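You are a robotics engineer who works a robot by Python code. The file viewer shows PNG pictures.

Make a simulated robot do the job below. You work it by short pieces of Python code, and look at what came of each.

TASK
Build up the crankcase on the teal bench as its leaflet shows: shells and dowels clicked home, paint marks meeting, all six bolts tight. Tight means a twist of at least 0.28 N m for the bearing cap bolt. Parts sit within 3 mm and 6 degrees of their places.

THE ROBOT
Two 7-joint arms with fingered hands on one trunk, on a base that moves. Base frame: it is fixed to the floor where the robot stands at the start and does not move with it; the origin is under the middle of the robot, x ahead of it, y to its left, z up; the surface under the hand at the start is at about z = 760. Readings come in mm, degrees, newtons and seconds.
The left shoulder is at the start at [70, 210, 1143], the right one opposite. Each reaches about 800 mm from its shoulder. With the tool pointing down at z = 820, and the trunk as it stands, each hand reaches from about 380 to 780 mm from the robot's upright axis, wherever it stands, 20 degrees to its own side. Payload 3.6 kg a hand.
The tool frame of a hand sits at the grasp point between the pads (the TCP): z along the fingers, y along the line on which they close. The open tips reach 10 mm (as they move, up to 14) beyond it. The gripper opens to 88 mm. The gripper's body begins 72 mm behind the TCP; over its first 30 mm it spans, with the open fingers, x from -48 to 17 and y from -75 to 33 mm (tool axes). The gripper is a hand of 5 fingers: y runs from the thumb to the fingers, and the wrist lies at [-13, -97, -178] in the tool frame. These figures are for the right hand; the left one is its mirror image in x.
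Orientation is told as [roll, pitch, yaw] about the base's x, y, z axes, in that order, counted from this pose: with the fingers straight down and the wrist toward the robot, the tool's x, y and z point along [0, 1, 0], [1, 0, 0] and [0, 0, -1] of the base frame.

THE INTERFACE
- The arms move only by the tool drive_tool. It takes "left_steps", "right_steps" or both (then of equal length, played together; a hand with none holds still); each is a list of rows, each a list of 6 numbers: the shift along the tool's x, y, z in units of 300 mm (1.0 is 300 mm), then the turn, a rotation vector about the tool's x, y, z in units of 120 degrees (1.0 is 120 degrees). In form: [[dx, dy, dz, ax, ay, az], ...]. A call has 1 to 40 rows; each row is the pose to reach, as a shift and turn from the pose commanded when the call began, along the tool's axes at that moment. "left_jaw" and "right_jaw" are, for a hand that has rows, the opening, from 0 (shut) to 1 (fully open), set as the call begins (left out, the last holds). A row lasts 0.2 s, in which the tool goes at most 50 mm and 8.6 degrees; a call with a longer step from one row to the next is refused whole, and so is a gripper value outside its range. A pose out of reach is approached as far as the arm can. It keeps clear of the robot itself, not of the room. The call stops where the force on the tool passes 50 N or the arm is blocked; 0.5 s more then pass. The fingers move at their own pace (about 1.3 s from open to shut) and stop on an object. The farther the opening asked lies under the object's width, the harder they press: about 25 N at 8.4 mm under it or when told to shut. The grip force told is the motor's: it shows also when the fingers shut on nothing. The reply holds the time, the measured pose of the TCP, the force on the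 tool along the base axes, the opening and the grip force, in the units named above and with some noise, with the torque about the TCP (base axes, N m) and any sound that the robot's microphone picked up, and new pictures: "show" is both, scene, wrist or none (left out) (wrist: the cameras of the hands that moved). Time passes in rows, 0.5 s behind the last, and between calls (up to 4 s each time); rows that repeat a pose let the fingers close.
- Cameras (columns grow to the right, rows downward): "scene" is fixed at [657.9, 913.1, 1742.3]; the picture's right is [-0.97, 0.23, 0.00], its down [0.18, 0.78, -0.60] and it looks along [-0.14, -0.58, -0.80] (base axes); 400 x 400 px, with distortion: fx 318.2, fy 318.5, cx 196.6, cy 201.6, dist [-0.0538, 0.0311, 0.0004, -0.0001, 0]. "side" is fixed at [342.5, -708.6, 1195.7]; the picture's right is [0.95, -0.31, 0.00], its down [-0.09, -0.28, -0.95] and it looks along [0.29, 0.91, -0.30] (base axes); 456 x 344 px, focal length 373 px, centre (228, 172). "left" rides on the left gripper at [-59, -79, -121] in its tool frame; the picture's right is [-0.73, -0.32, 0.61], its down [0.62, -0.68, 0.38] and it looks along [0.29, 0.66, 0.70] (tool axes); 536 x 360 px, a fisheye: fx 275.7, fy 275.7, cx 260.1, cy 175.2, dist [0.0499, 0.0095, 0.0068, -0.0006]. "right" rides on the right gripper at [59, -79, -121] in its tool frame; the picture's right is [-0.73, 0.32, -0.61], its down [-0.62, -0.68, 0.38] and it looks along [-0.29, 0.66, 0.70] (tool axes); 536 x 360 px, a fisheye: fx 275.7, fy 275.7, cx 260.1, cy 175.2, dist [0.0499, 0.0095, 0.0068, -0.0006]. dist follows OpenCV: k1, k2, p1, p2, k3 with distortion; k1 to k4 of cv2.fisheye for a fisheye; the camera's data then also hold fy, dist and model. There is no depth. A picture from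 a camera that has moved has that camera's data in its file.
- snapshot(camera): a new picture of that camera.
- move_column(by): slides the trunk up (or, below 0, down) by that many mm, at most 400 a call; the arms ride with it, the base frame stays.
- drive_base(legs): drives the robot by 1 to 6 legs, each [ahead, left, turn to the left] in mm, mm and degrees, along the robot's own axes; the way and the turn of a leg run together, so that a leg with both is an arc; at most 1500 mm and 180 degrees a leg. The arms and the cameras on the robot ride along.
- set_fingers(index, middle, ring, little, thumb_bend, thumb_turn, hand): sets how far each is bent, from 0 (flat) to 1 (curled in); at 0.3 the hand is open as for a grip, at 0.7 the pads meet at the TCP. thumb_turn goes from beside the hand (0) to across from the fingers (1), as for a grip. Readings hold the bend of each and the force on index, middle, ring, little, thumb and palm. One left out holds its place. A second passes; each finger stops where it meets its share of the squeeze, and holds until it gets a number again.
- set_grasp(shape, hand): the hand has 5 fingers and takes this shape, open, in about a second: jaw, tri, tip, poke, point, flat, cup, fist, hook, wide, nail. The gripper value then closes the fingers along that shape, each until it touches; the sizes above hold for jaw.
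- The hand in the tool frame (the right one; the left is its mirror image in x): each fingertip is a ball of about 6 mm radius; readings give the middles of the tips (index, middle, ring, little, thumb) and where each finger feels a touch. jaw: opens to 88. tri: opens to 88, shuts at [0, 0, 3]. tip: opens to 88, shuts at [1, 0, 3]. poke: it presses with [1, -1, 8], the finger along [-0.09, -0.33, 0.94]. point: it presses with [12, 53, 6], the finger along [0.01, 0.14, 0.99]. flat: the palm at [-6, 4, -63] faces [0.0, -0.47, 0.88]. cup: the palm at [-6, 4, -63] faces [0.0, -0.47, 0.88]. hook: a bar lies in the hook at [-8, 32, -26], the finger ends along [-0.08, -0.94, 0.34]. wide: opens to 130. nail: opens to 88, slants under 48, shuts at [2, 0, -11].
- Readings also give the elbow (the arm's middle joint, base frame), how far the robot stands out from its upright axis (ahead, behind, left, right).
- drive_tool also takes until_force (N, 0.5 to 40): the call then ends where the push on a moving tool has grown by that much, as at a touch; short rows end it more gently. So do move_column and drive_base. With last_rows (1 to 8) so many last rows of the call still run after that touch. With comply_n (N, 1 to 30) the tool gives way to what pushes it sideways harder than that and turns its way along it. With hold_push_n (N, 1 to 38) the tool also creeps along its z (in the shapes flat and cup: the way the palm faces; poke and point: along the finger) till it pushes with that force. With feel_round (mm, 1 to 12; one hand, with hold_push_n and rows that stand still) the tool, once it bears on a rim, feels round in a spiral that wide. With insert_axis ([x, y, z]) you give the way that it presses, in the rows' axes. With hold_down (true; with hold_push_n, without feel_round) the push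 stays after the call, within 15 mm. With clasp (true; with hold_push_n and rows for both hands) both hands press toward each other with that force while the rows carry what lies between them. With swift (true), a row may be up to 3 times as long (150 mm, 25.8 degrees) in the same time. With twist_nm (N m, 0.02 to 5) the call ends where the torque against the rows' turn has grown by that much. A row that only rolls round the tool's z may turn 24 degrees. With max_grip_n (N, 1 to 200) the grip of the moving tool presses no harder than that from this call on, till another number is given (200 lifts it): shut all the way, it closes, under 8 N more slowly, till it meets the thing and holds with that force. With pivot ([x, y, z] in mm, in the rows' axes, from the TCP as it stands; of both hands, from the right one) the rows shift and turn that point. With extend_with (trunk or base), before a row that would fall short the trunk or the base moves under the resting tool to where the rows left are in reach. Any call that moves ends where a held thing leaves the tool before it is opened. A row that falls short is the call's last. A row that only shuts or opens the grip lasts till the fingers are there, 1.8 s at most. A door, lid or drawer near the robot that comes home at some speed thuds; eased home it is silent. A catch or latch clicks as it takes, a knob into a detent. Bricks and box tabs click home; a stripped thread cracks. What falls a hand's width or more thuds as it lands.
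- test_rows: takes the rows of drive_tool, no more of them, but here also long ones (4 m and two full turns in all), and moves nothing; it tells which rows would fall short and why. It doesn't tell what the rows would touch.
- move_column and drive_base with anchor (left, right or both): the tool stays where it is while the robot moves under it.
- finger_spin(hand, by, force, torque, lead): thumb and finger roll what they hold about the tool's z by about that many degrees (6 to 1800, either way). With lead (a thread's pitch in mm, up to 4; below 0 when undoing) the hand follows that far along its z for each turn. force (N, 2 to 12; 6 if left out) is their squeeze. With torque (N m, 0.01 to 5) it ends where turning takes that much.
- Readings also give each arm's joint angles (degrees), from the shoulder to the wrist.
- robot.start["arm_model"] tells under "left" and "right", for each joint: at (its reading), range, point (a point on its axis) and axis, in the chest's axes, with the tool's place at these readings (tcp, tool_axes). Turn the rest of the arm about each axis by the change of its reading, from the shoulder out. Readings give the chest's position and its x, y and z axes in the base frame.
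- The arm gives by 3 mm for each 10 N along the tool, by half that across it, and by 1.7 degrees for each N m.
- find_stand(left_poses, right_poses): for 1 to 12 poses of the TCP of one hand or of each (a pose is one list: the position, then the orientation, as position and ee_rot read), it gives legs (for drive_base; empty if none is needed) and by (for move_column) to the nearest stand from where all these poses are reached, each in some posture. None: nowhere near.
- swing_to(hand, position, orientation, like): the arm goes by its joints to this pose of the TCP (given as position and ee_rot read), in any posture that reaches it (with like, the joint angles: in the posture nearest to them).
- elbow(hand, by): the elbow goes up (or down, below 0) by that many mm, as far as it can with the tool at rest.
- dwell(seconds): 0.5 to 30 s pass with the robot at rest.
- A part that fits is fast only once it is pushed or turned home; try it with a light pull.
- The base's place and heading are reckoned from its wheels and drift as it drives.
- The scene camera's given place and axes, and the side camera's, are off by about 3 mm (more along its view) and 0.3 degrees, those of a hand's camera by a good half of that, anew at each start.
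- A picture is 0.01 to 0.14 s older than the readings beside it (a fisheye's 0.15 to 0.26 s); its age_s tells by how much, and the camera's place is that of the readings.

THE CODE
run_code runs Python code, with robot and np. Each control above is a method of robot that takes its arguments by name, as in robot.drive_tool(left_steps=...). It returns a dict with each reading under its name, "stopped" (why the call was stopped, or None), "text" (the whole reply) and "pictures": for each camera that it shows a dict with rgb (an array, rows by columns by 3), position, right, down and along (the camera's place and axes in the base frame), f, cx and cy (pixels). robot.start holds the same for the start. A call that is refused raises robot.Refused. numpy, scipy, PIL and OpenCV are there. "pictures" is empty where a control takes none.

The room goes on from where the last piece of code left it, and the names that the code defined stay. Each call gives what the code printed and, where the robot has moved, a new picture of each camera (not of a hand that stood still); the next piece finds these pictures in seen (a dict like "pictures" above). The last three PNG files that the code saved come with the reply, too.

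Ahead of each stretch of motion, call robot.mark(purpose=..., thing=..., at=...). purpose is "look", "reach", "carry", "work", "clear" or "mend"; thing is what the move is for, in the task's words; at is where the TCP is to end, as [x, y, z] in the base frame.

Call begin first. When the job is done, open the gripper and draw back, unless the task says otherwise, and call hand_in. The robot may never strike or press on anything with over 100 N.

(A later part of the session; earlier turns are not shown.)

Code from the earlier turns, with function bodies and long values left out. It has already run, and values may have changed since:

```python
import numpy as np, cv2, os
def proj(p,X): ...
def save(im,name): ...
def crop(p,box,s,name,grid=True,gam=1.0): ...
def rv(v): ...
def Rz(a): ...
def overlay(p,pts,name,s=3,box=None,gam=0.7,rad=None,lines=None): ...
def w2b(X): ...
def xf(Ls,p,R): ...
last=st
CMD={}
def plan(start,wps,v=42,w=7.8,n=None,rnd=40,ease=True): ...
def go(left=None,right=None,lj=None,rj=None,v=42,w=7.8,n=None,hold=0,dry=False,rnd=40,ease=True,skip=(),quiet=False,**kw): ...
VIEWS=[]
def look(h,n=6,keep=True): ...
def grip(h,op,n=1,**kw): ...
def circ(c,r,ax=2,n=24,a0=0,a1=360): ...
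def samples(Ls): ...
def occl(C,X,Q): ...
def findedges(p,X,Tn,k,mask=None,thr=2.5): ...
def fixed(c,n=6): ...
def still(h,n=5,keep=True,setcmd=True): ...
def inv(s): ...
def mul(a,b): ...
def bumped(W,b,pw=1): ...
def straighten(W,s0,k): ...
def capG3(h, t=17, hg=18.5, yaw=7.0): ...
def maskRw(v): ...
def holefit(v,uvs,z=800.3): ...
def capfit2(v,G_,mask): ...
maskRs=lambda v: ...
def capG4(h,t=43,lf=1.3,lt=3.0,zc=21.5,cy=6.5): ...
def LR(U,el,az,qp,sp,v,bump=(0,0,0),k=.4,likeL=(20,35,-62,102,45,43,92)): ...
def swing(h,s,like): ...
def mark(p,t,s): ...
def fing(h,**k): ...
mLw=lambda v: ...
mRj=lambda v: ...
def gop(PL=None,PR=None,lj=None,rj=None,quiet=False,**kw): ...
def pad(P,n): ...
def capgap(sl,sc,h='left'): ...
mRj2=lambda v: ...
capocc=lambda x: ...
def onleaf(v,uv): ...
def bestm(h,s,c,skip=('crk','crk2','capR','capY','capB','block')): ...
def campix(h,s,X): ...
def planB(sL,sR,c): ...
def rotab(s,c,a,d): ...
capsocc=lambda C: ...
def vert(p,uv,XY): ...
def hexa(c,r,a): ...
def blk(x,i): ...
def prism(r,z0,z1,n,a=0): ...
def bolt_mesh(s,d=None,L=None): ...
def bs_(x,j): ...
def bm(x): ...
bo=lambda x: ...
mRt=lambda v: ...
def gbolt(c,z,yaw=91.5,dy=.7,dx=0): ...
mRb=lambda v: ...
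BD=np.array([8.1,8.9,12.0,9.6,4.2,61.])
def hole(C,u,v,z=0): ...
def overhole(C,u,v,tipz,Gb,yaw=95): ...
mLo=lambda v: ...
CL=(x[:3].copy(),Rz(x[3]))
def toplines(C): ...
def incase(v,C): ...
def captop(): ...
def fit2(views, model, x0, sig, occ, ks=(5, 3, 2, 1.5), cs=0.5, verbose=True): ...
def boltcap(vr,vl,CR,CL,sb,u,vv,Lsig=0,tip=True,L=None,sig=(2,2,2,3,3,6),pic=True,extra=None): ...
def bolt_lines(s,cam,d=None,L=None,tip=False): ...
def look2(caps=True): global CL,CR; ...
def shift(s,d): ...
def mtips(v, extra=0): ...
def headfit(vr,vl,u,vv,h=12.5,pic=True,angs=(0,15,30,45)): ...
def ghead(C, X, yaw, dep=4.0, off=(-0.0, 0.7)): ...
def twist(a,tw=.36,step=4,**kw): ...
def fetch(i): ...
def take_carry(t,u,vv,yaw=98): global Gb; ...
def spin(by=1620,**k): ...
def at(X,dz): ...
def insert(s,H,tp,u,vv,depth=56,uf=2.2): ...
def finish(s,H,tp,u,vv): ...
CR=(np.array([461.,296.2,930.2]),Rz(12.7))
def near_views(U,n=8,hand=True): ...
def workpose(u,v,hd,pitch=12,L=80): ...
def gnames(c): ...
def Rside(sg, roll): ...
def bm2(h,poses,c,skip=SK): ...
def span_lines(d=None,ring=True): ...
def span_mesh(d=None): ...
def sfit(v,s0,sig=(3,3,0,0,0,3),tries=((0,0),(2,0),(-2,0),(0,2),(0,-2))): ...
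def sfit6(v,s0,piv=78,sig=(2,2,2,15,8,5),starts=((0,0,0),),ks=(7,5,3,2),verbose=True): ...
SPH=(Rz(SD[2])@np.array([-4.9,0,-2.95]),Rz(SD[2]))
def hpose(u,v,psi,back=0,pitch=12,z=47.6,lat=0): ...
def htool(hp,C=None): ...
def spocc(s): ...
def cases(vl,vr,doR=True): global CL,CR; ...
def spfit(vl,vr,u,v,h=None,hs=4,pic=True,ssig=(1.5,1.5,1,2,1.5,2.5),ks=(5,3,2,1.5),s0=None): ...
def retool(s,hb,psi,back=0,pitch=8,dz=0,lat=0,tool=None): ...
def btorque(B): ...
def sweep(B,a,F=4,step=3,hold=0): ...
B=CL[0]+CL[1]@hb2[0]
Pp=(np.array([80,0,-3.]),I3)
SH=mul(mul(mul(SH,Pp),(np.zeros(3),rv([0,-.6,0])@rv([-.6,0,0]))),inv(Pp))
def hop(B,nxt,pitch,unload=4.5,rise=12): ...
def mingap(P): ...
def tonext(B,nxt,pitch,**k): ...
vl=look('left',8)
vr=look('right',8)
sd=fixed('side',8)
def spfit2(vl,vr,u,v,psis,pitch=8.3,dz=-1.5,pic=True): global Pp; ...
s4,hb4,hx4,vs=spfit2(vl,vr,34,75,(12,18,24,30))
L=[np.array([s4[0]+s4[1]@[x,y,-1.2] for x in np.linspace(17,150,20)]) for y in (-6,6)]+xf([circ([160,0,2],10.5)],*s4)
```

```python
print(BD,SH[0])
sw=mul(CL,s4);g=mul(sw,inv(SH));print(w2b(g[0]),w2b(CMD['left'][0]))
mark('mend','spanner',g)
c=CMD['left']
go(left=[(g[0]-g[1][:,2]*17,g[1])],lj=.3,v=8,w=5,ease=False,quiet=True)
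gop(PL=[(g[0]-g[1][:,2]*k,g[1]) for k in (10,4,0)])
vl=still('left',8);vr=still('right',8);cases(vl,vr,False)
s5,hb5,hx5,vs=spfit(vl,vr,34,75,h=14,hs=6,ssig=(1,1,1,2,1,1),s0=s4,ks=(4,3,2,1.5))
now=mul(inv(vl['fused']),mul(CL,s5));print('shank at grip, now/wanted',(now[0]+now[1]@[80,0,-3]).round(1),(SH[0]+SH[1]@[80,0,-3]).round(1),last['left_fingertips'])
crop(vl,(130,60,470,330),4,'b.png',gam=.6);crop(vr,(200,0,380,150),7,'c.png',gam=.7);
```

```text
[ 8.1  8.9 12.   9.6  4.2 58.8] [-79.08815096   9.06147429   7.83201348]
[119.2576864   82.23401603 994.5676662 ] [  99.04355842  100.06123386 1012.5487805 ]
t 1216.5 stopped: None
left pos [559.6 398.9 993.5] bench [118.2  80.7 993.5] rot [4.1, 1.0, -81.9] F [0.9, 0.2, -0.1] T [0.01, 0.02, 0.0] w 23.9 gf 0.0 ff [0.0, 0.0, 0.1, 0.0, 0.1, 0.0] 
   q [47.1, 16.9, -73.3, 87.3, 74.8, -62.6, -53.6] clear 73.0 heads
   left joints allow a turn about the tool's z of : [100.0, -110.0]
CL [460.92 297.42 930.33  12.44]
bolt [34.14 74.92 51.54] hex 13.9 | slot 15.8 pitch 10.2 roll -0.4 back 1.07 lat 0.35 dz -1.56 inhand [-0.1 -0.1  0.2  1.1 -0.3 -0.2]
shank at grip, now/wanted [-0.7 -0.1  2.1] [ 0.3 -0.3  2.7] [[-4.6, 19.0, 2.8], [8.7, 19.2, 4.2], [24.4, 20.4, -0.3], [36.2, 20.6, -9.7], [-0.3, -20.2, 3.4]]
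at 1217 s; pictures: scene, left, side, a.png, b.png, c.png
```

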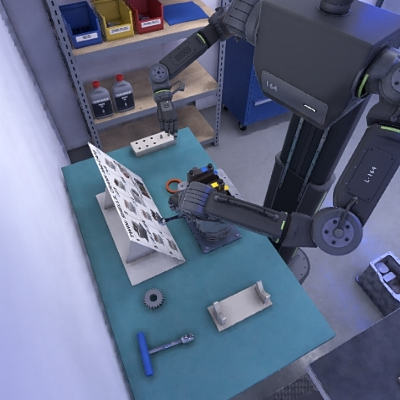

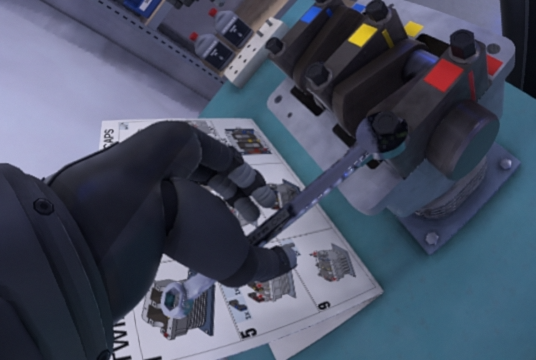

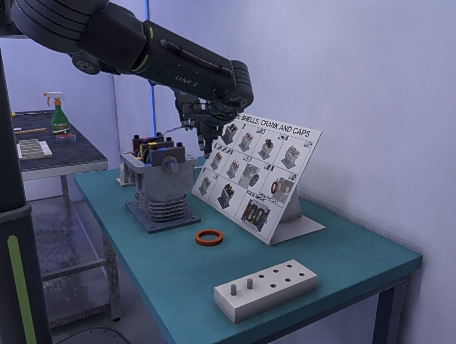

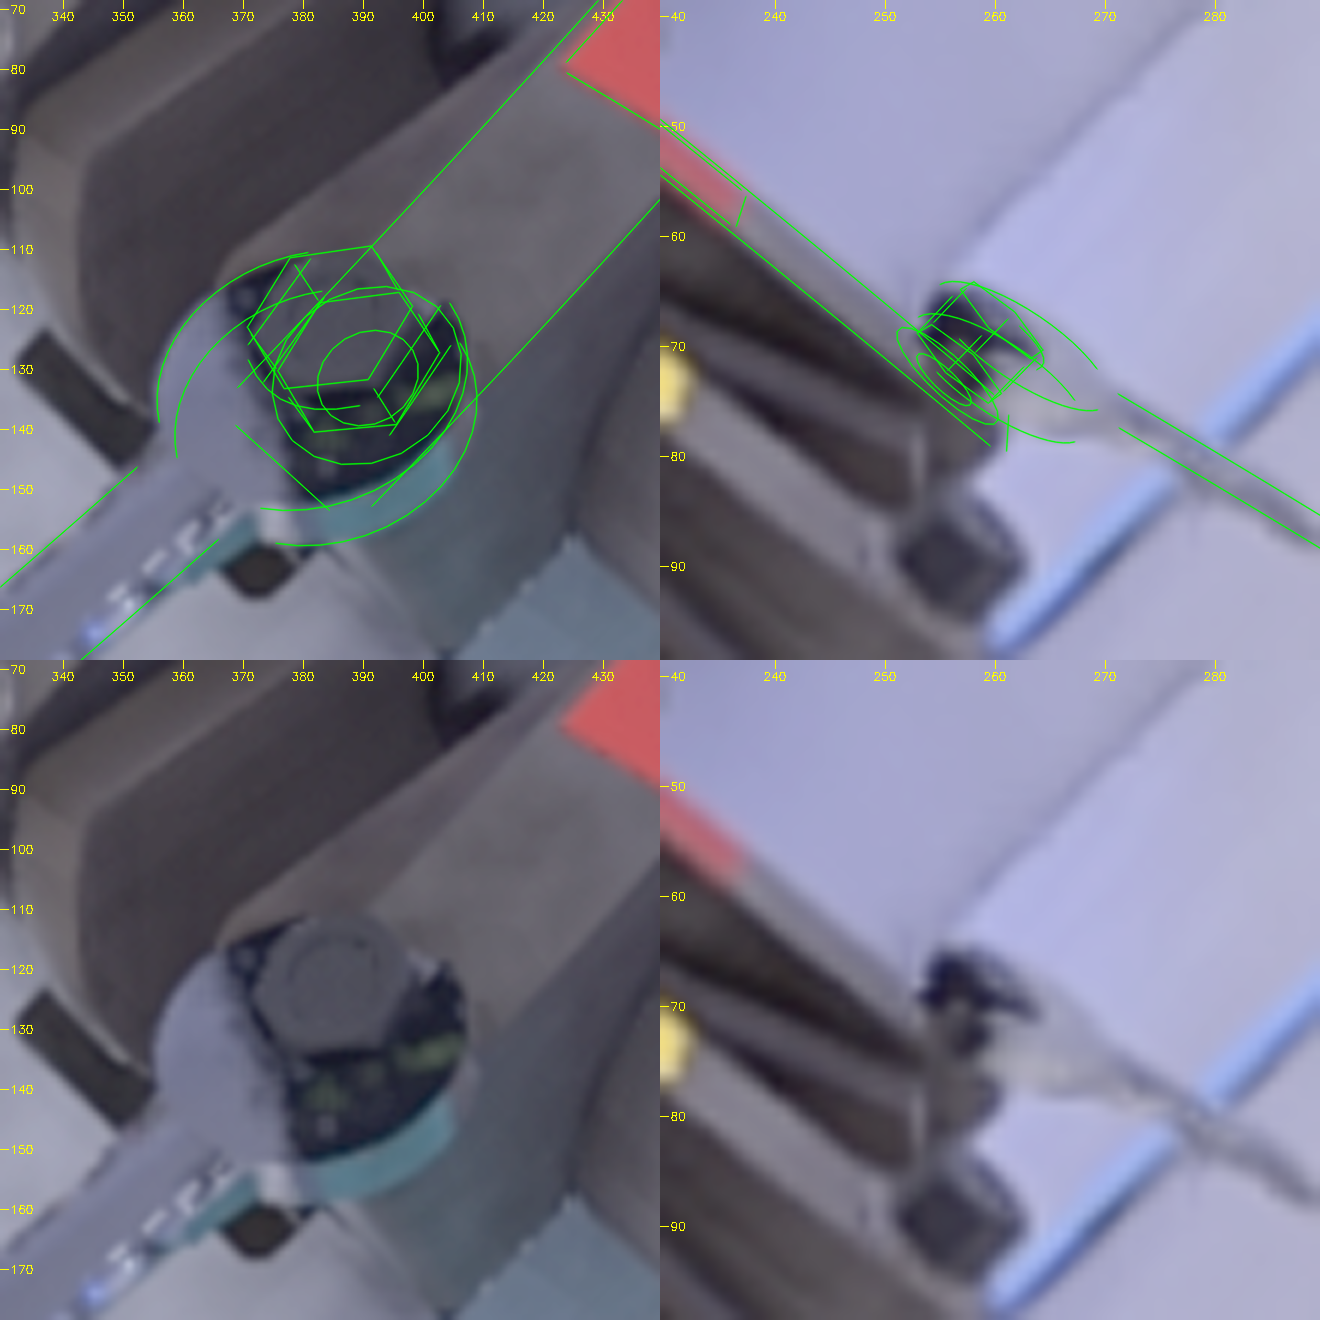

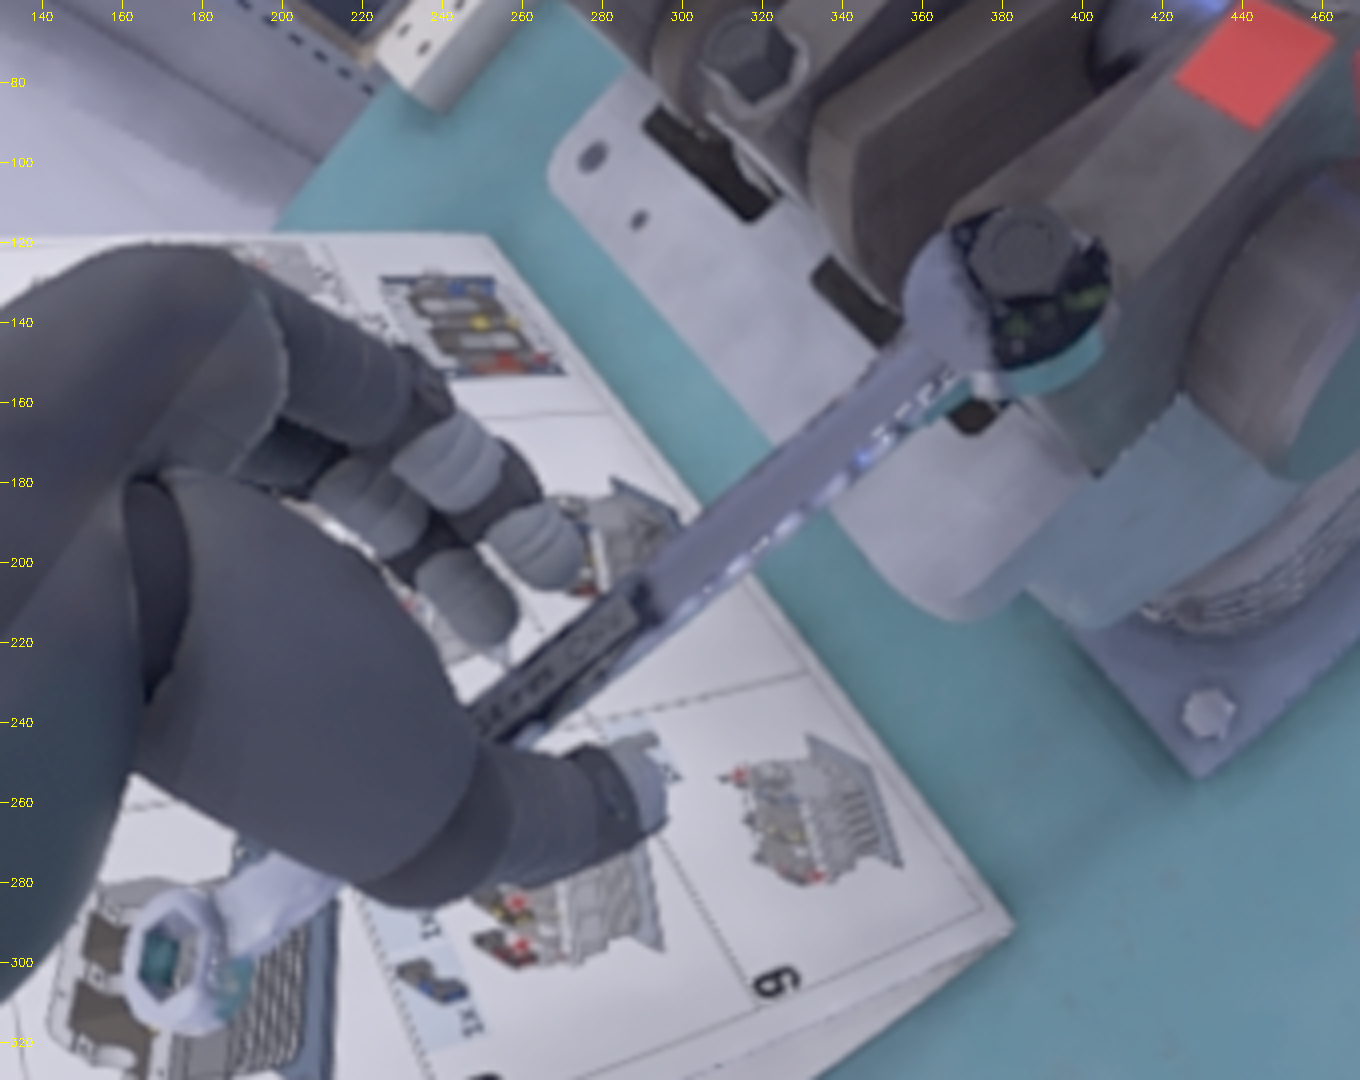

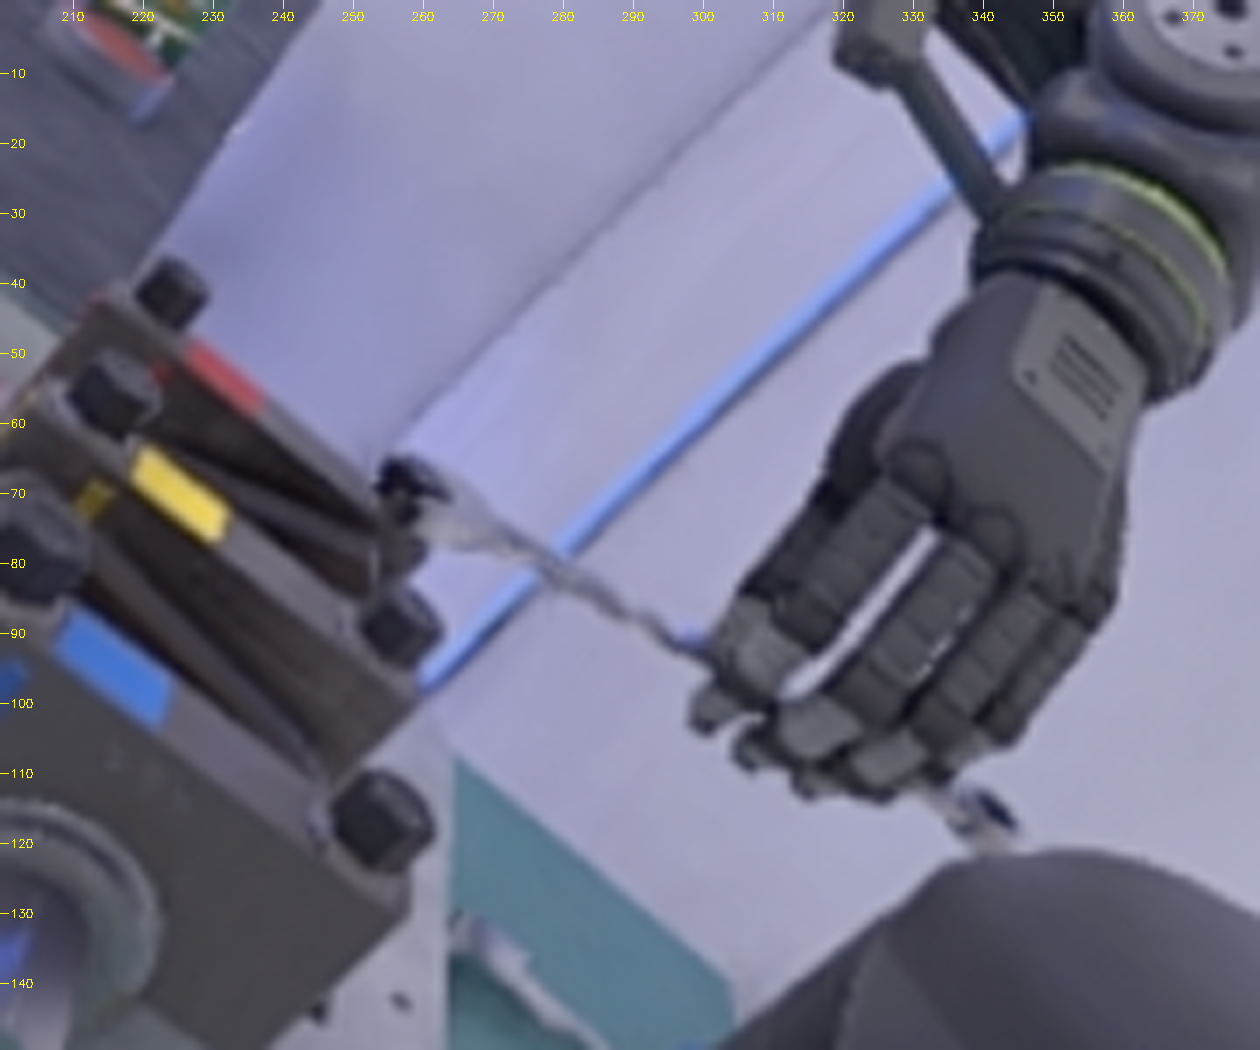

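```python
grip('left',0,n=2,max_grip_n=18)
B=CL[0]+CL[1]@hb5[0];btorque(B)
mark('work','bearing cap bolt',B+Rz(-13)@(CMD['left'][0]-B))
for k in range(2):
    sweep(B,4,8,step=2,hold=2);btorque(B)
```

```text
t 1218.6 stopped: None
left pos [559.4 398.9 993.5] bench [118.   80.8 993.5] rot [4.1, 1.0, -81.9] F [-0.5, -0.1, 0.0] T [-0.01, -0.02, -0.03] w 0.0 gf 17.8 ff [0.0, 0.0, 0.0, 0.0, 0.1, 0.0] 
   q [47.1, 16.9, -73.3, 87.4, 74.8, -62.6, -53.6] clear 73.0 heads
   tips [[-3.8, 5.7, 4.0], [9.5, 1.2, 2.7], [22.7, 2.9, 0.0], [35.9, 5.1, -10.2], [1.0, 0.6, 1.5]] bend [0.68, 0.71, 0.71, 0.71, 0.7, 1.0]
   left_mean force : [0.19, -0.04, 0.08]
   right_mean force : [-0.14, 0.0, 0.13]
   left joints allow a turn about the tool's z of : [100.0, -110.0]
torque -0.038 (lever part -0.008 Tz -0.03 ) radial 0.17 Fz 0.08 ff [0.0, 0.0, 0.0, 0.0, 0.1, 0.0] None
turned 4.2 None F [-0.1, 0.5, 0.8] T [0.01, -0.03, 0.0] []
torque 0.005 (lever part 0.005 Tz 0.0 ) radial 0.0 Fz -0.22 ff [0.0, 0.0, 0.0, 0.0, 0.0, 0.1] None
turned 3.9 None F [-0.1, -0.3, -1.1] T [-0.01, 0.01, -0.04] []
torque -0.048 (lever part -0.008 Tz -0.04 ) radial -0.09 Fz -0.05 ff [0.0, 0.0, 0.0, 0.0, 0.1, 0.0] None
at 1223 s; pictures: scene, left, side
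```

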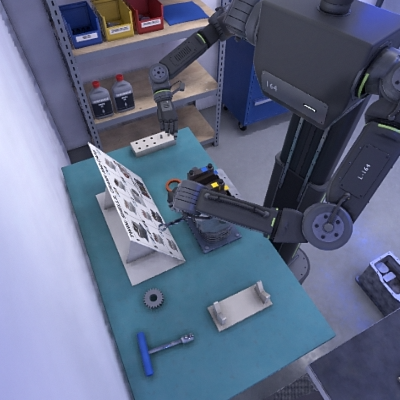

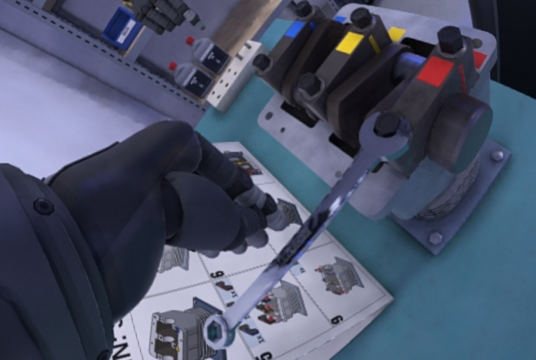

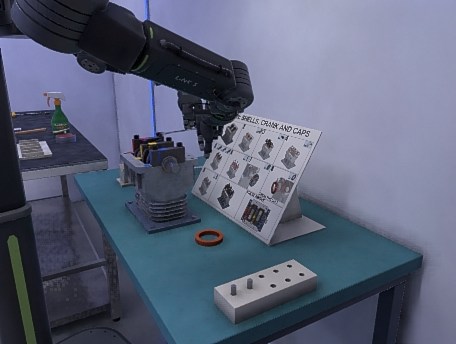

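```python
vl=still('left',8);vr=still('right',8);cases(vl,vr,False)
crop(vl,(130,60,470,360),4,'b.png',gam=.6);crop(vr,(200,20,380,170),7,'c.png',gam=.7)
best=None
for pt in (0,4,-4,8):
    for ps in (14,20):
        s0=mul(hpose(34,75,ps,.7,pt,46.2,.4),inv(SPH));s_,hb_,hx_,vs=spfit(vl,vr,34,75,h=ps,hs=6,pic=False,ssig=(1,3,3,3,2,2.5),s0=s0)
        p=vs[0];X,Tn=samples(xf(span_lines(),*s_));e,n,w=findedges(p,X,Tn,1.5,p['mask']);w=w*~occl(p['position'],X,spocc(s_));sc=(w*np.exp(-(((proj(p,X)-e)*n).sum(1)/.6)**2)).sum();print('  ',round(sc,1))
        if best is None or sc>best[0]: best=(sc,s_,vs)
s6,vs=best[1:]
def spl(s): return [np.array([s[0]+s[1]@[x,y,-1.2] for x in np.linspace(17,150,20)]) for y in (-6,6)]+xf([circ([163,0,3],10.5)]+span_lines()[:4],*s)
overlay(vs[0],None,'b.png',4,(130,60,470,360),gam=.6,lines=spl(s6));overlay(vs[1],None,'c.png',7,(200,20,380,170),gam=.7,lines=spl(s6));
```

```text
CL [461.04 296.96 929.92  12.34]
bolt [33.95 75.   51.61] hex 13.9 | slot 15.4 pitch -0.1 roll -0.7 back 0.75 lat 0.37 dz -1.38 inhand [-0.1  2.1  0.3 -0.7 -0.1  1.4]
   58.3
bolt [33.98 75.14 51.62] hex 20.0 | slot 16.8 pitch 1.3 roll -1.8 back 0.69 lat 0.13 dz -1.6 inhand [-0.  -4.9  2.5 -1.4 -1.7 -3.2]
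   63.4
bolt [33.95 75.02 51.64] hex 14.0 | slot 14.9 pitch 2.3 roll -1.4 back 0.95 lat 0.5 dz -1.44 inhand [ 0.1  1.5 -1.8 -1.7  1.3  0.9]
   54.1
bolt [33.95 75.07 51.62] hex 17.6 | slot 18.5 pitch 3.9 roll -3.3 back 0.87 lat -0.1 dz -1.94 inhand [ 0.2 -2.5  0.7 -3.3 -0.7 -1.4]
   67.7
bolt [33.96 75.05 51.59] hex 14.0 | slot 14.1 pitch -2.9 roll -1.6 back 0.47 lat 0.28 dz -1.47 inhand [-0.3 -0.   2.3 -1.3 -1.5  0.1]
   52.5
bolt [33.95 75.02 51.58] hex 17.1 | slot 21.2 pitch -3.4 roll -1.9 back 0.18 lat -0.33 dz -1.84 inhand [-0.4  0.9  1.3 -1.8 -1.1  1.2]
   38.5
bolt [33.93 75.01 51.64] hex 13.9 | slot 14.7 pitch 5.8 roll -3.6 back 1.07 lat 0.29 dz -2.17 inhand [ 0.2  1.1 -2.6 -3.9  1.3  0.7]
   45.4
bolt [33.96 75.06 51.66] hex 17.6 | slot 19.1 pitch 4.9 roll -3.5 back 0.9 lat -0.19 dz -2.11 inhand [ 0.2 -1.8 -3.7 -4.3  2.1 -0.9]
   65.7
at 1236 s; pictures: scene, side, b.png, c.png
```

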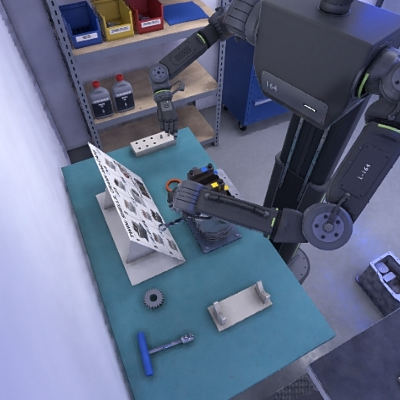

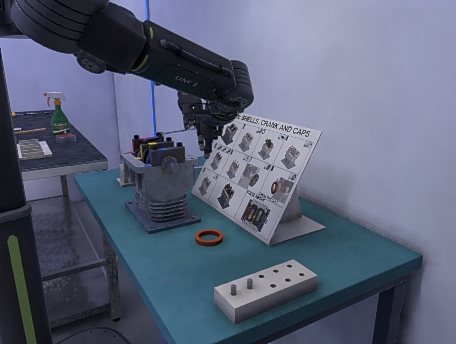

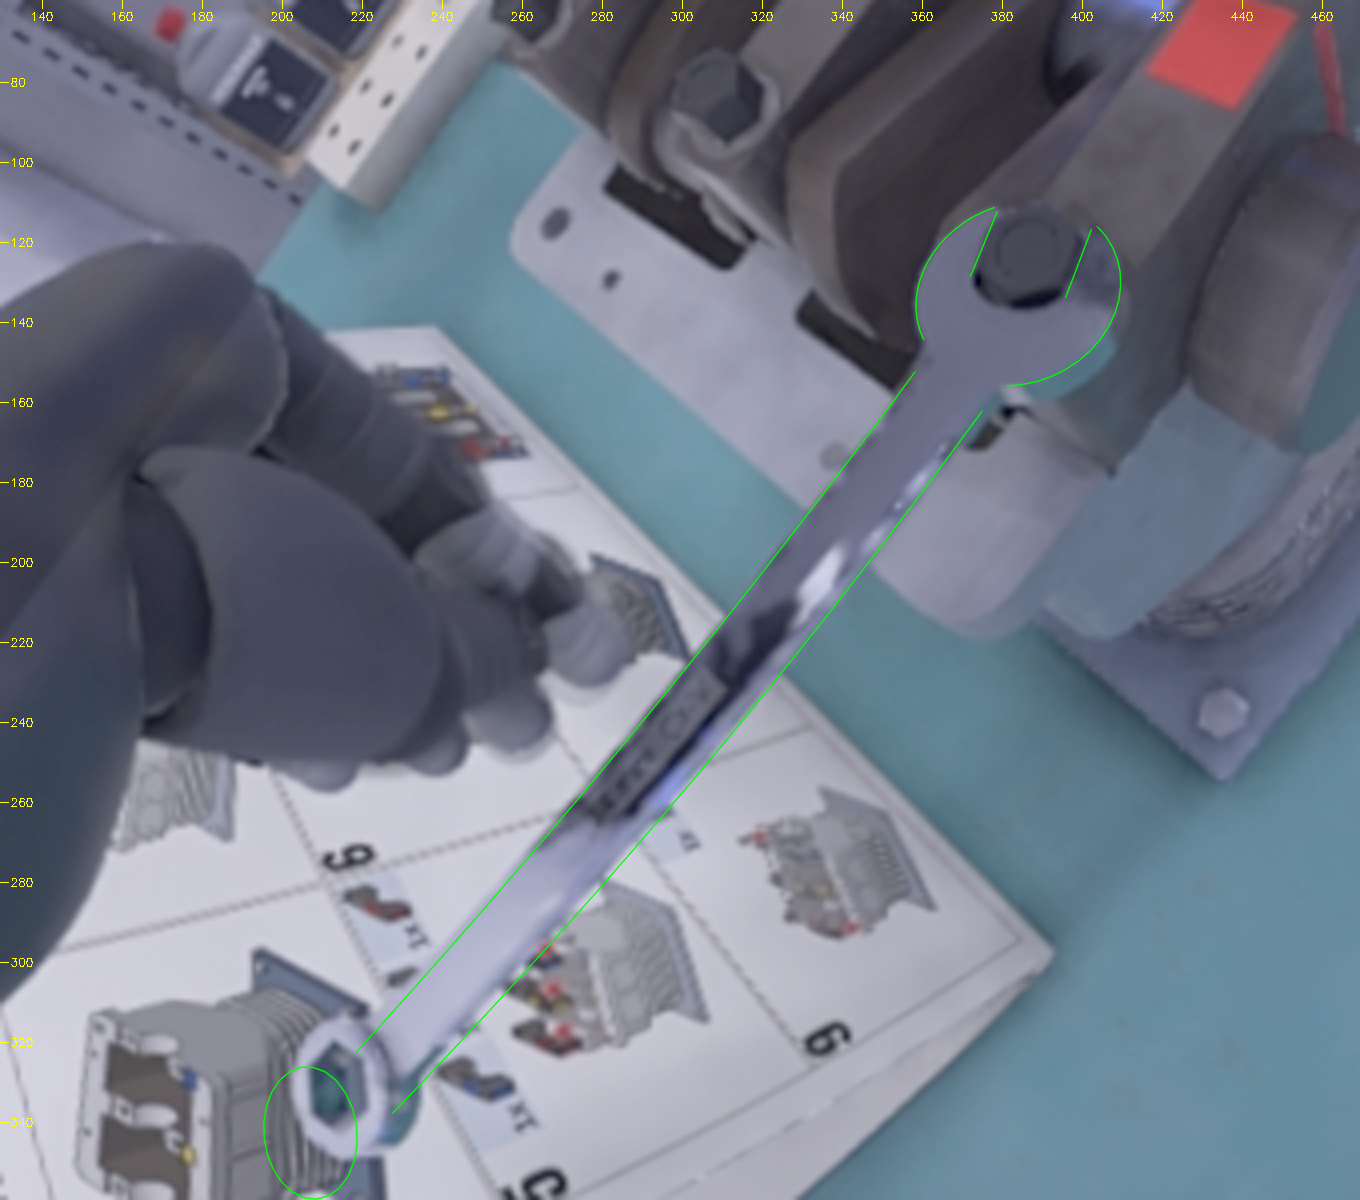

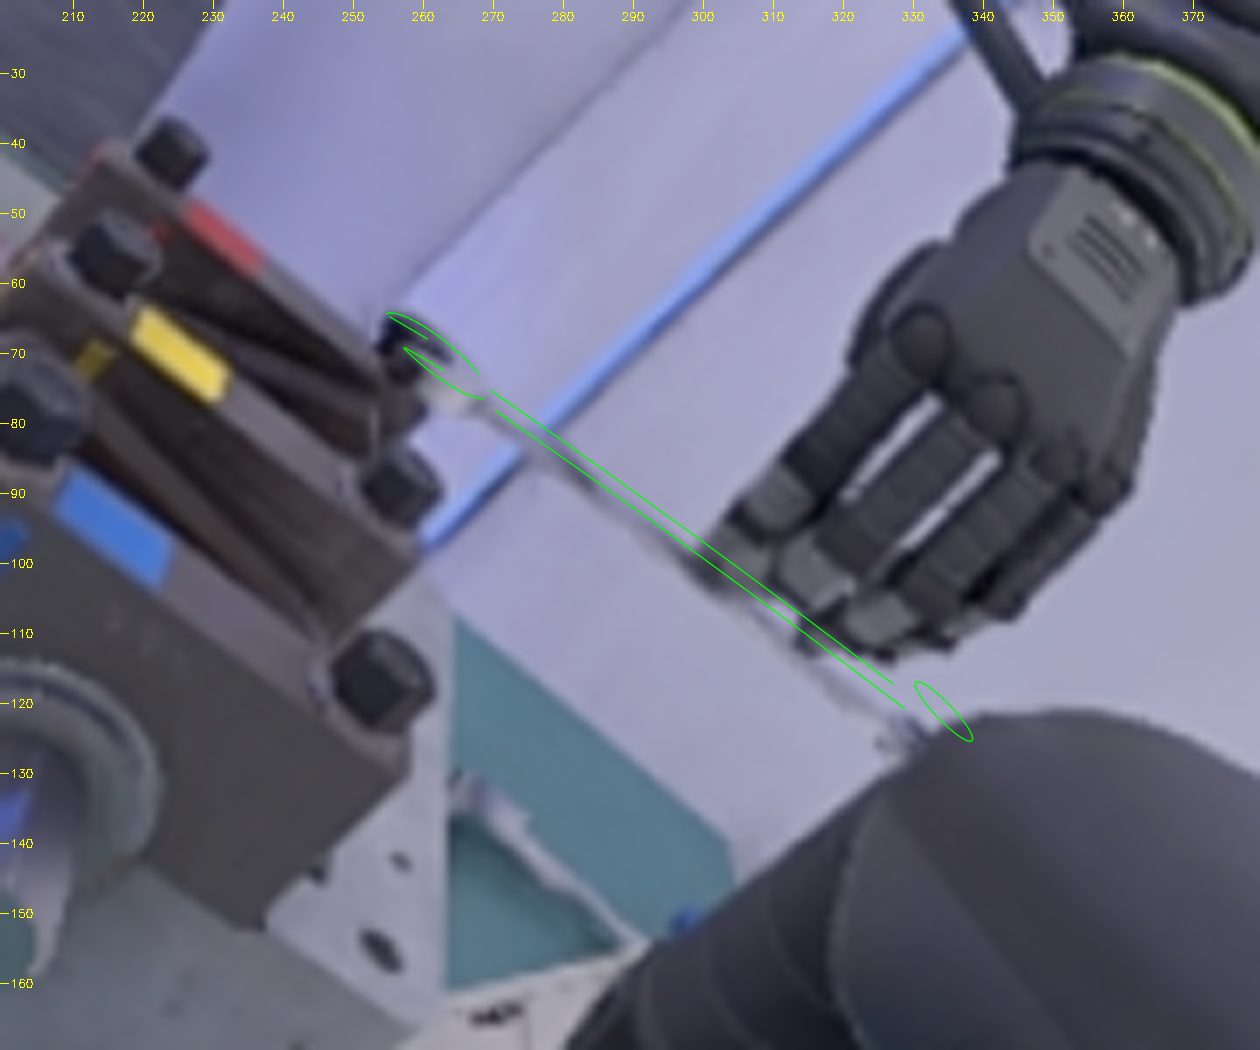

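```python
def ray(p,uv):
    from scipy.optimize import least_squares as LS
    f=lambda a:proj(p,(p['position']+p['along']*100+a[0]*p['right']+a[1]*p['down'])[None])[0]-uv
    a=LS(f,[0,0]).x;d=p['along']*100+a[0]*p['right']+a[1]*p['down'];return d/np.linalg.norm(d)
def tri2(ps,uvs):
    A=np.zeros((3,3));b=np.zeros(3)
    for p,uv in zip(ps,uvs):
        d=ray(p,np.array(uv,float));M=np.eye(3)-np.outer(d,d);A+=M;b+=M@p['position']
    X=np.linalg.solve(A,b);return X,[np.round(proj(p,X[None])[0]-uv,1) for p,uv in zip(ps,uvs)]
crop(vs[1],(250,55,350,140),12,'a.png',gam=1.3);crop(vs[0],(185,295,255,360),12,'b.png',gam=.8)
sd=fixed('side',10);crop(sd,(140,105,230,150),12,'c.png',gam=1.2)
print(tri2(vs,[(214.3,330.5),(329,123.3)]))
```

```text
(array([195.3913767 ,  84.5523128 ,  57.86844048]), [array([ 2.3, -0.5]), array([0.9, 0. ])])
at 1244 s; pictures: a.png, b.png, c.png
```

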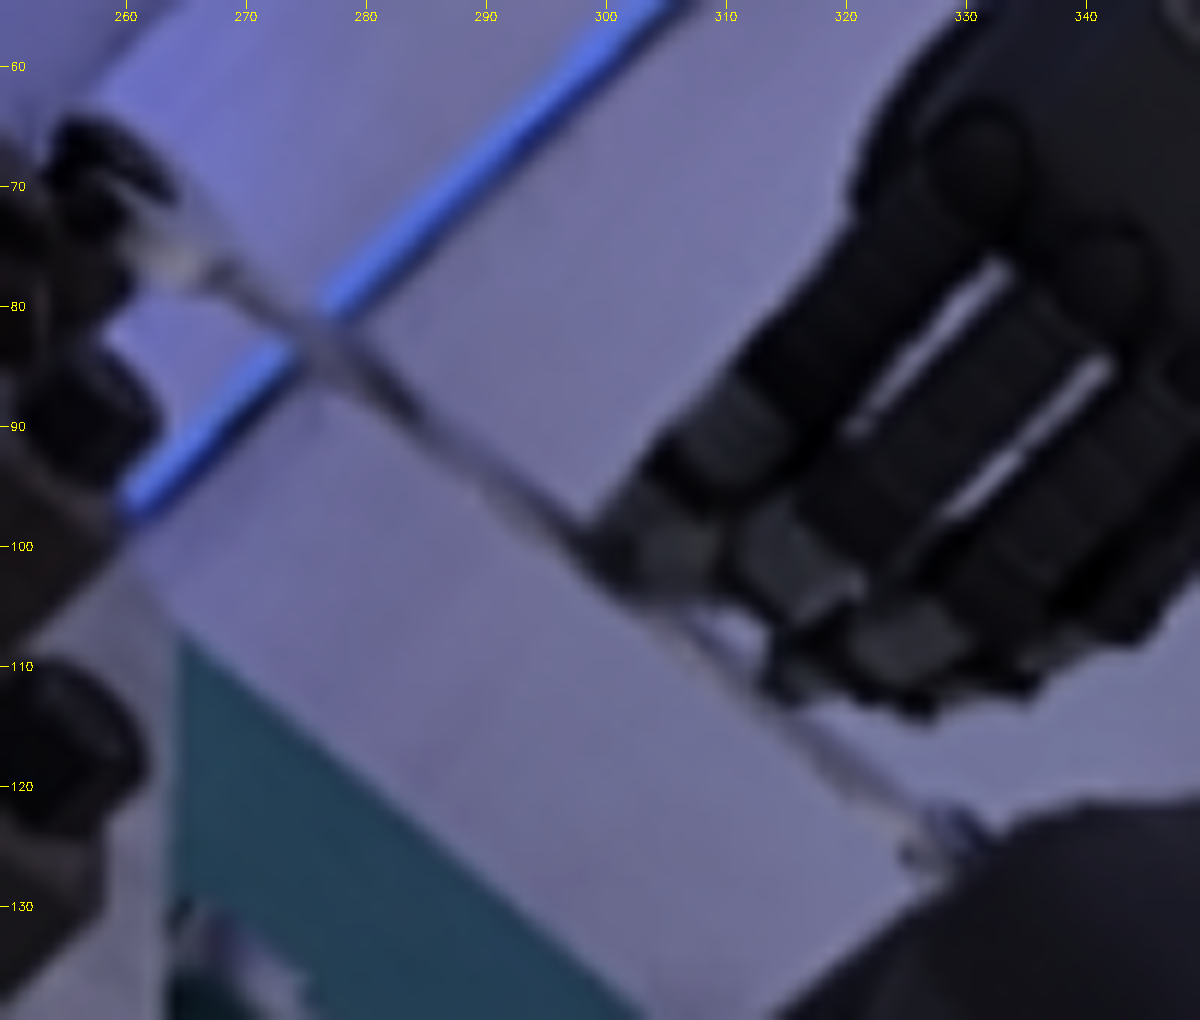

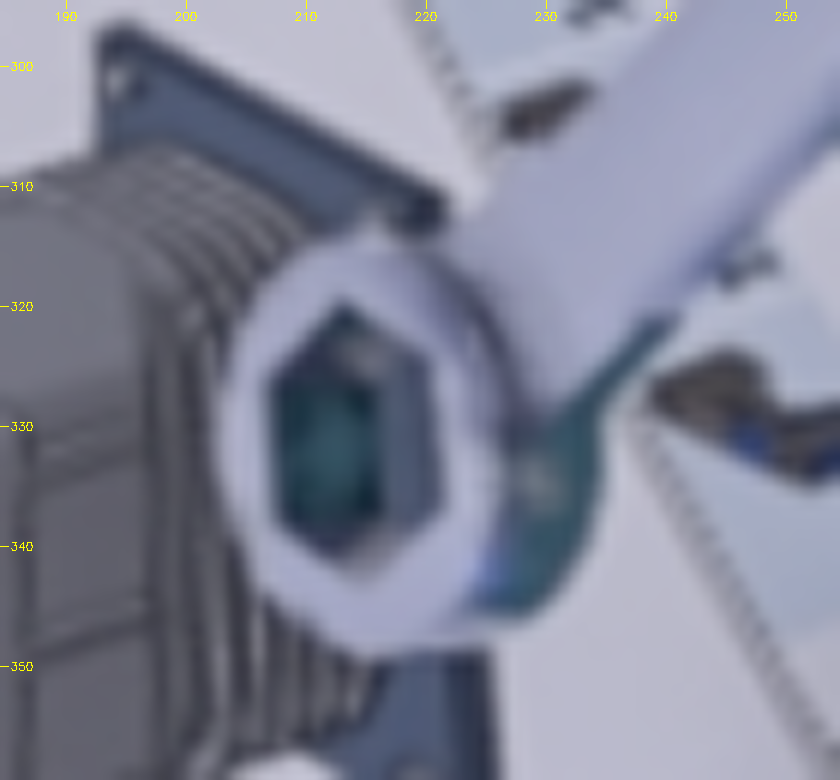

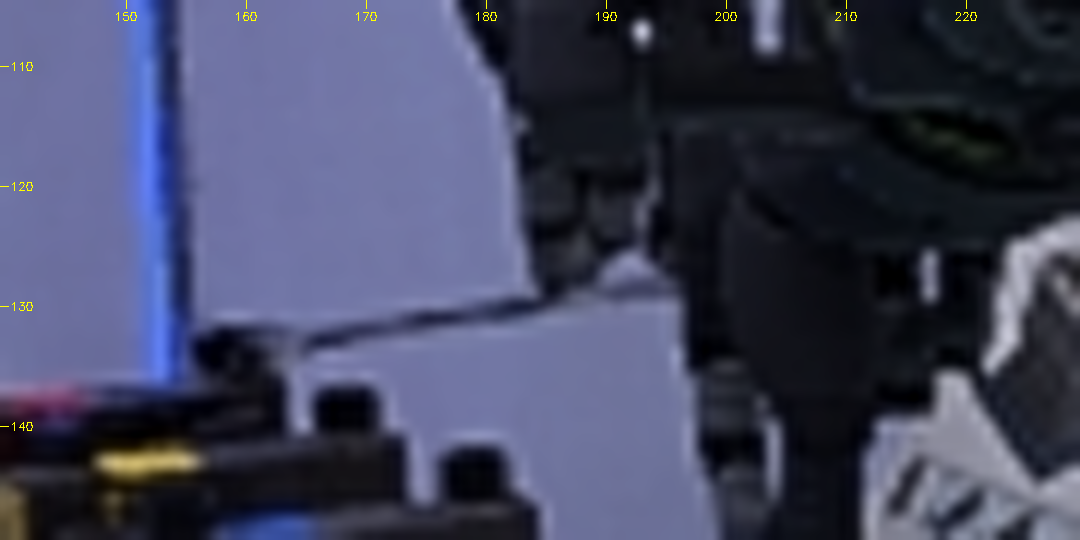

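```python
for i in range(len(VIEWS)-10,len(VIEWS)): print(i,VIEWS[i].get('cam'),w2b(VIEWS[i]['position']).round(1),'fused' in VIEWS[i])
Ls=[p for p in VIEWS[-10:] if p.get('cam')=='left'];Rs=[p for p in VIEWS[-10:] if p.get('cam')=='right']
pl,pr=Ls[-2],Rs[-2]
crop(pl,(145,270,205,330),12,'a.png',gam=.8);crop(pr,(290,80,355,130),14,'b.png',gam=1.2);
```

```text
252 left [  80.1  157.5 1111.6] True
253 right [ -52.8 -334.6 1096.2] True
254 left [  29.5  171.3 1133.1] True
255 right [ -53.3 -334.9 1096.2] True
256 left [  29.5  171.3 1133.1] True
257 right [ -53.3 -334.9 1096.2] False
258 left [  57.9  164.6 1111.1] True
259 right [ -53.2 -334.9 1095.5] True
260 left [  70.8  158.8 1112.6] True
261 right [ -53.2 -334.8 1095.5] True
at 1244 s; pictures: a.png, b.png
```

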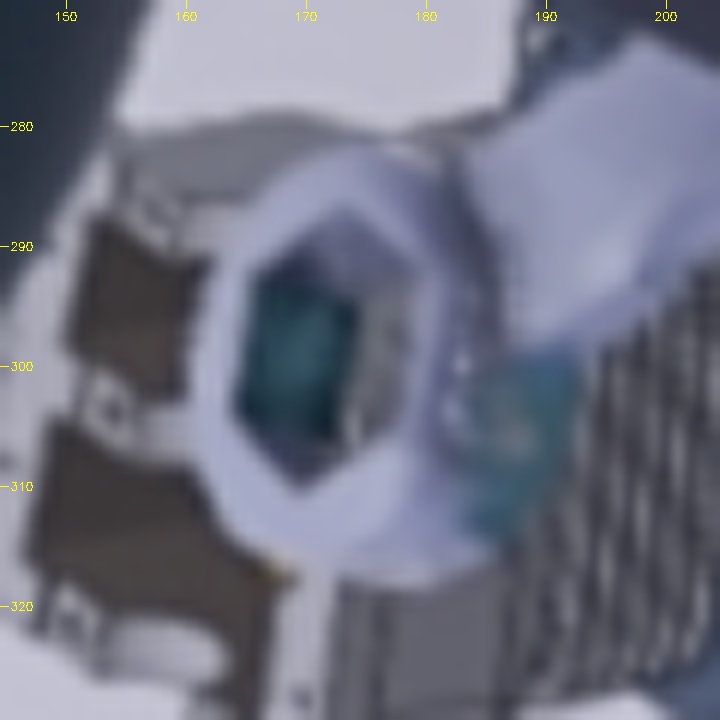

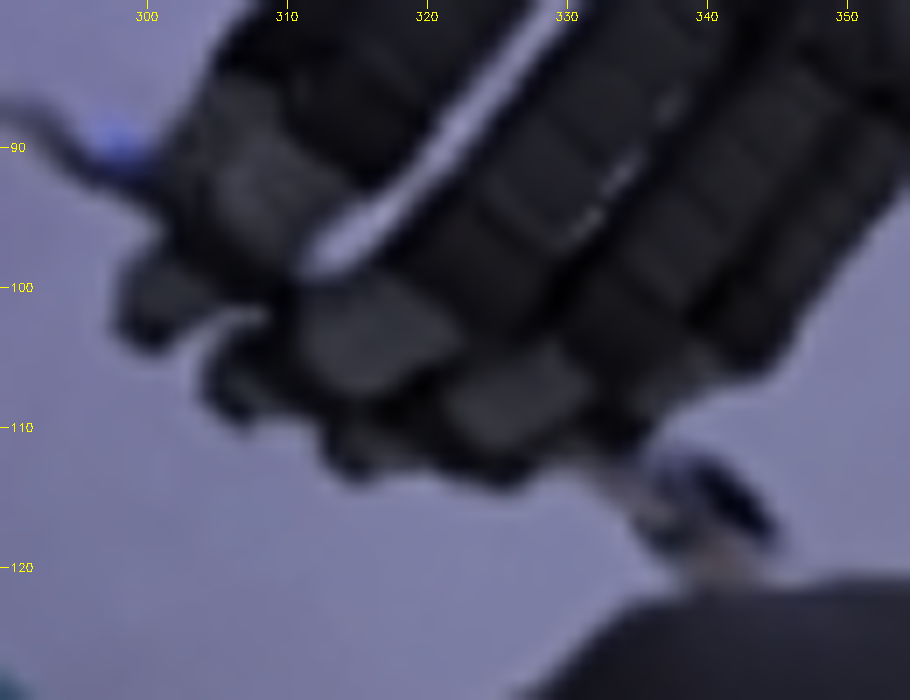

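```python
C5=(np.array([460.92,297.42,930.33]),Rz(12.44))
a,b=incase(pl,C5),incase(pr,CR)
X,e=tri2([a,b],[(171.7,298.3),(341,115.2)]);print('ring',X.round(1),e,np.linalg.norm(X-[34,75,49.2]))
t5=mul(inv(C5),pl['fused']);print('ring in tool',((X-t5[0])@t5[1]).round(1),'hex centre in tool',((np.array([34,75,46.2])-t5[0])@t5[1]).round(1))
Tp=np.array([[-4.6,19.0,2.8],[8.7,19.2,4.2],[24.4,20.4,-0.3],[36.2,20.6,-9.7],[-0.3,-20.2,3.4]])@t5[1].T+t5[0]
overlay(b,Tp,'a.png',10,(250,55,355,135),gam=1.0,rad=[6]*5,lines=spl(s5))
for i in (246,248,250,252): print(i,VIEWS[i].get('cam'),w2b(VIEWS[i]['position']).round(1))
p1,p2=VIEWS[250],VIEWS[251]
save(np.hstack([crop(p1,(150,270,210,330),10,None,gam=.8),crop(p2,(290,80,350,140),10,None,gam=1.1)]),'b.png')
```

```text
ring [195.6  82.7  83.5] [array([-1.9,  0.1]), array([-0.7,  0.1])] 165.3721098194272
ring in tool [ 77.3  -9.9 -14.9] hex centre in tool [-85.4  10.9  11. ]
246 left [  42.5  185.2 1113. ]
248 left [  28.6  169.7 1111.6]
250 left [  69.3  162.2 1110.8]
252 left [  80.1  157.5 1111.6]
at 1244 s; pictures: a.png, b.png
```

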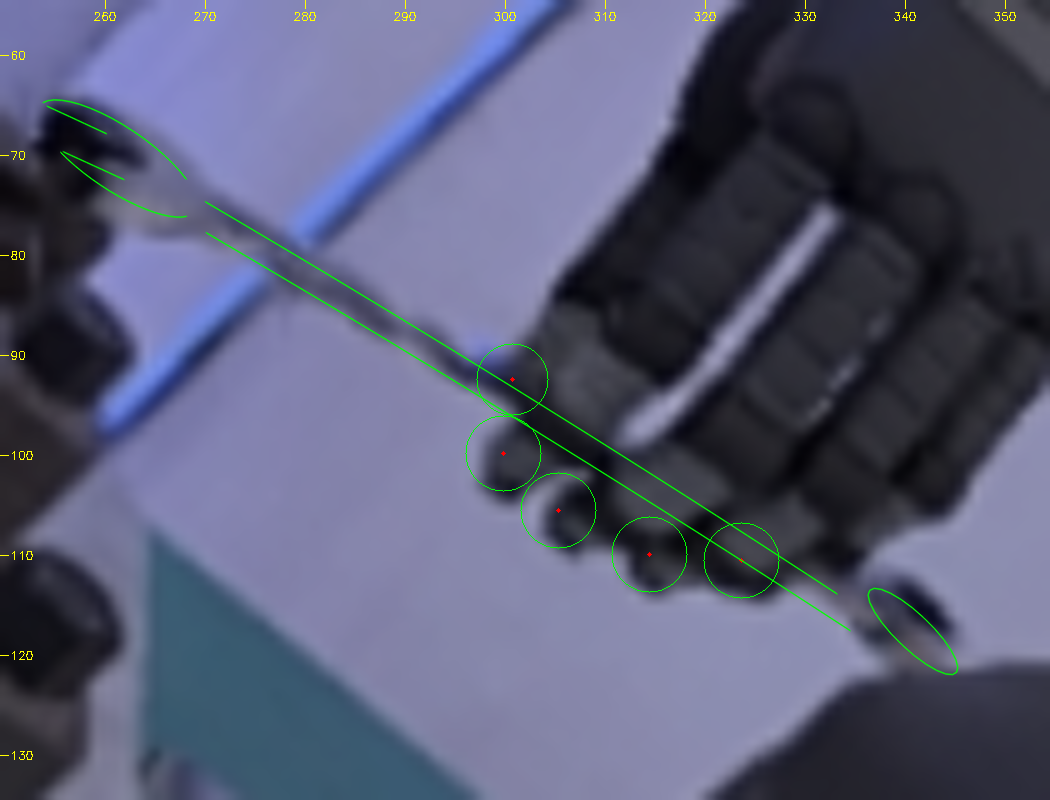

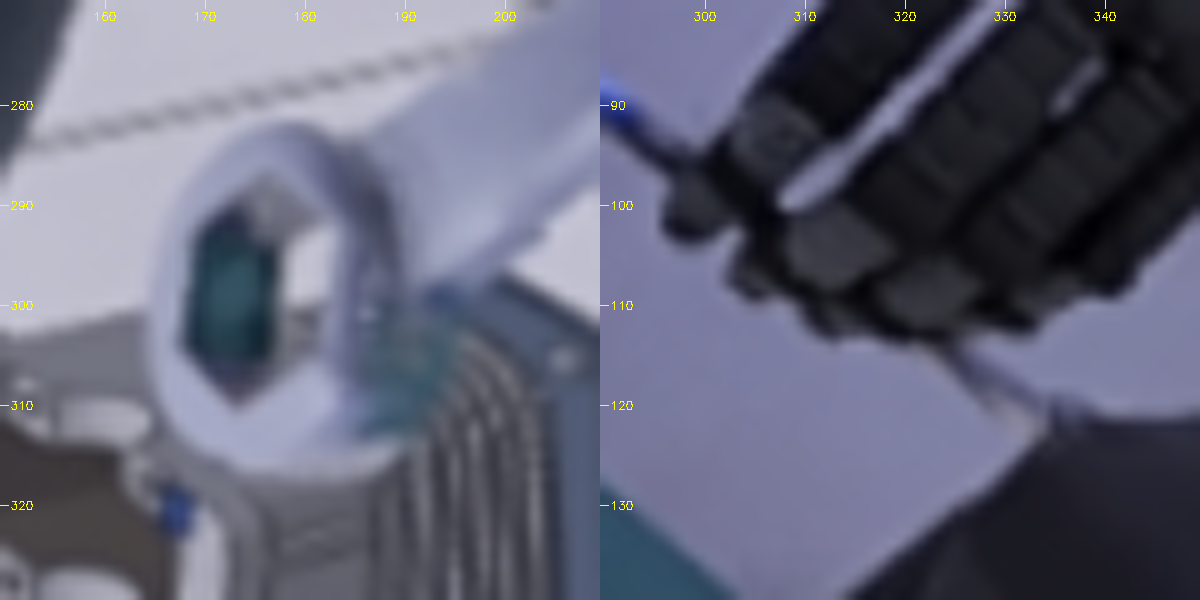

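```python
s7=mul(hpose(34,75,16.8,.7,1.8,46.2,0),inv(SPH));print(s7[0]+s7[1]@[80,0,-3],s7[0]+s7[1]@[156,0,3])
SHw=(np.zeros(3),rv([0,0,-5])@rv([0,4,0])@np.diag([1.,-1,-1]));SHw=(np.array([0,0,1.8])-SHw[1]@[80,0,-3],SHw[1]);print(SHw[0])
g=mul(mul(CL,s7),inv(SHw));mark('mend','spanner',g)
c=CMD['left'];print(w2b(c[0]),w2b(g[0]))
g_up=(g[0]-g[1][:,2]*19,g[1])
gop(PL=[(c[0]+[0,0,3],c[1])]+plan((c[0]+[0,0,3],c[1]),[g_up],5,3,None,0,False),lj=.3,max_grip_n=4,quiet=True)
gop(PL=[(g[0]-g[1][:,2]*k,g[1]) for k in (12,5,0)])
vl=still('left',8);vr=still('right',8);cases(vl,vr,False)
a,b=incase(vl,CL),incase(vr,CR);t5=mul(inv(CL),vl['fused']);Tp=np.array(last['left_fingertips'])@t5[1].T+t5[0]
overlay(a,None,'a.png',4,(130,60,470,360),gam=.6,lines=spl(s7));overlay(b,Tp,'b.png',10,(250,55,355,135),gam=1.0,rad=[6]*5,lines=spl(s7));print(last['left_fingertips'])
```

```text
[119.21689043  80.7291778   48.76576273] [194.90066055  84.5801028   57.08064802]
[-79.70991452   6.97371389   4.38782575]
[119.50818997  70.09000155 994.0740315 ] [119.46969915  82.90055072 980.48237343]
t 1247.4 stopped: None
left pos [560.5 401.3 980.4] bench [119.6  82.9 980.4] rot [-2.2, 0.0, -80.0] F [-0.6, -0.2, 0.3] T [0.0, 0.0, 0.0] w 23.9 gf 0.1 ff [0.1, 0.0, 0.1, 0.0, 0.0, 0.0] 
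   q [46.6, 14.3, -72.2, 80.4, 79.1, -65.0, -55.0] clear 72.0 heads
   left joints allow a turn about the tool's z of : [60.0, -90.0]
CL [461.37 297.49 929.85  12.59]
[[-5.4, 18.7, 4.7], [9.1, 18.8, 4.0], [23.5, 18.7, 0.2], [35.2, 20.0, -10.0], [0.3, -20.8, 2.5]]
at 1248 s; pictures: scene, left, side, a.png, b.png
```

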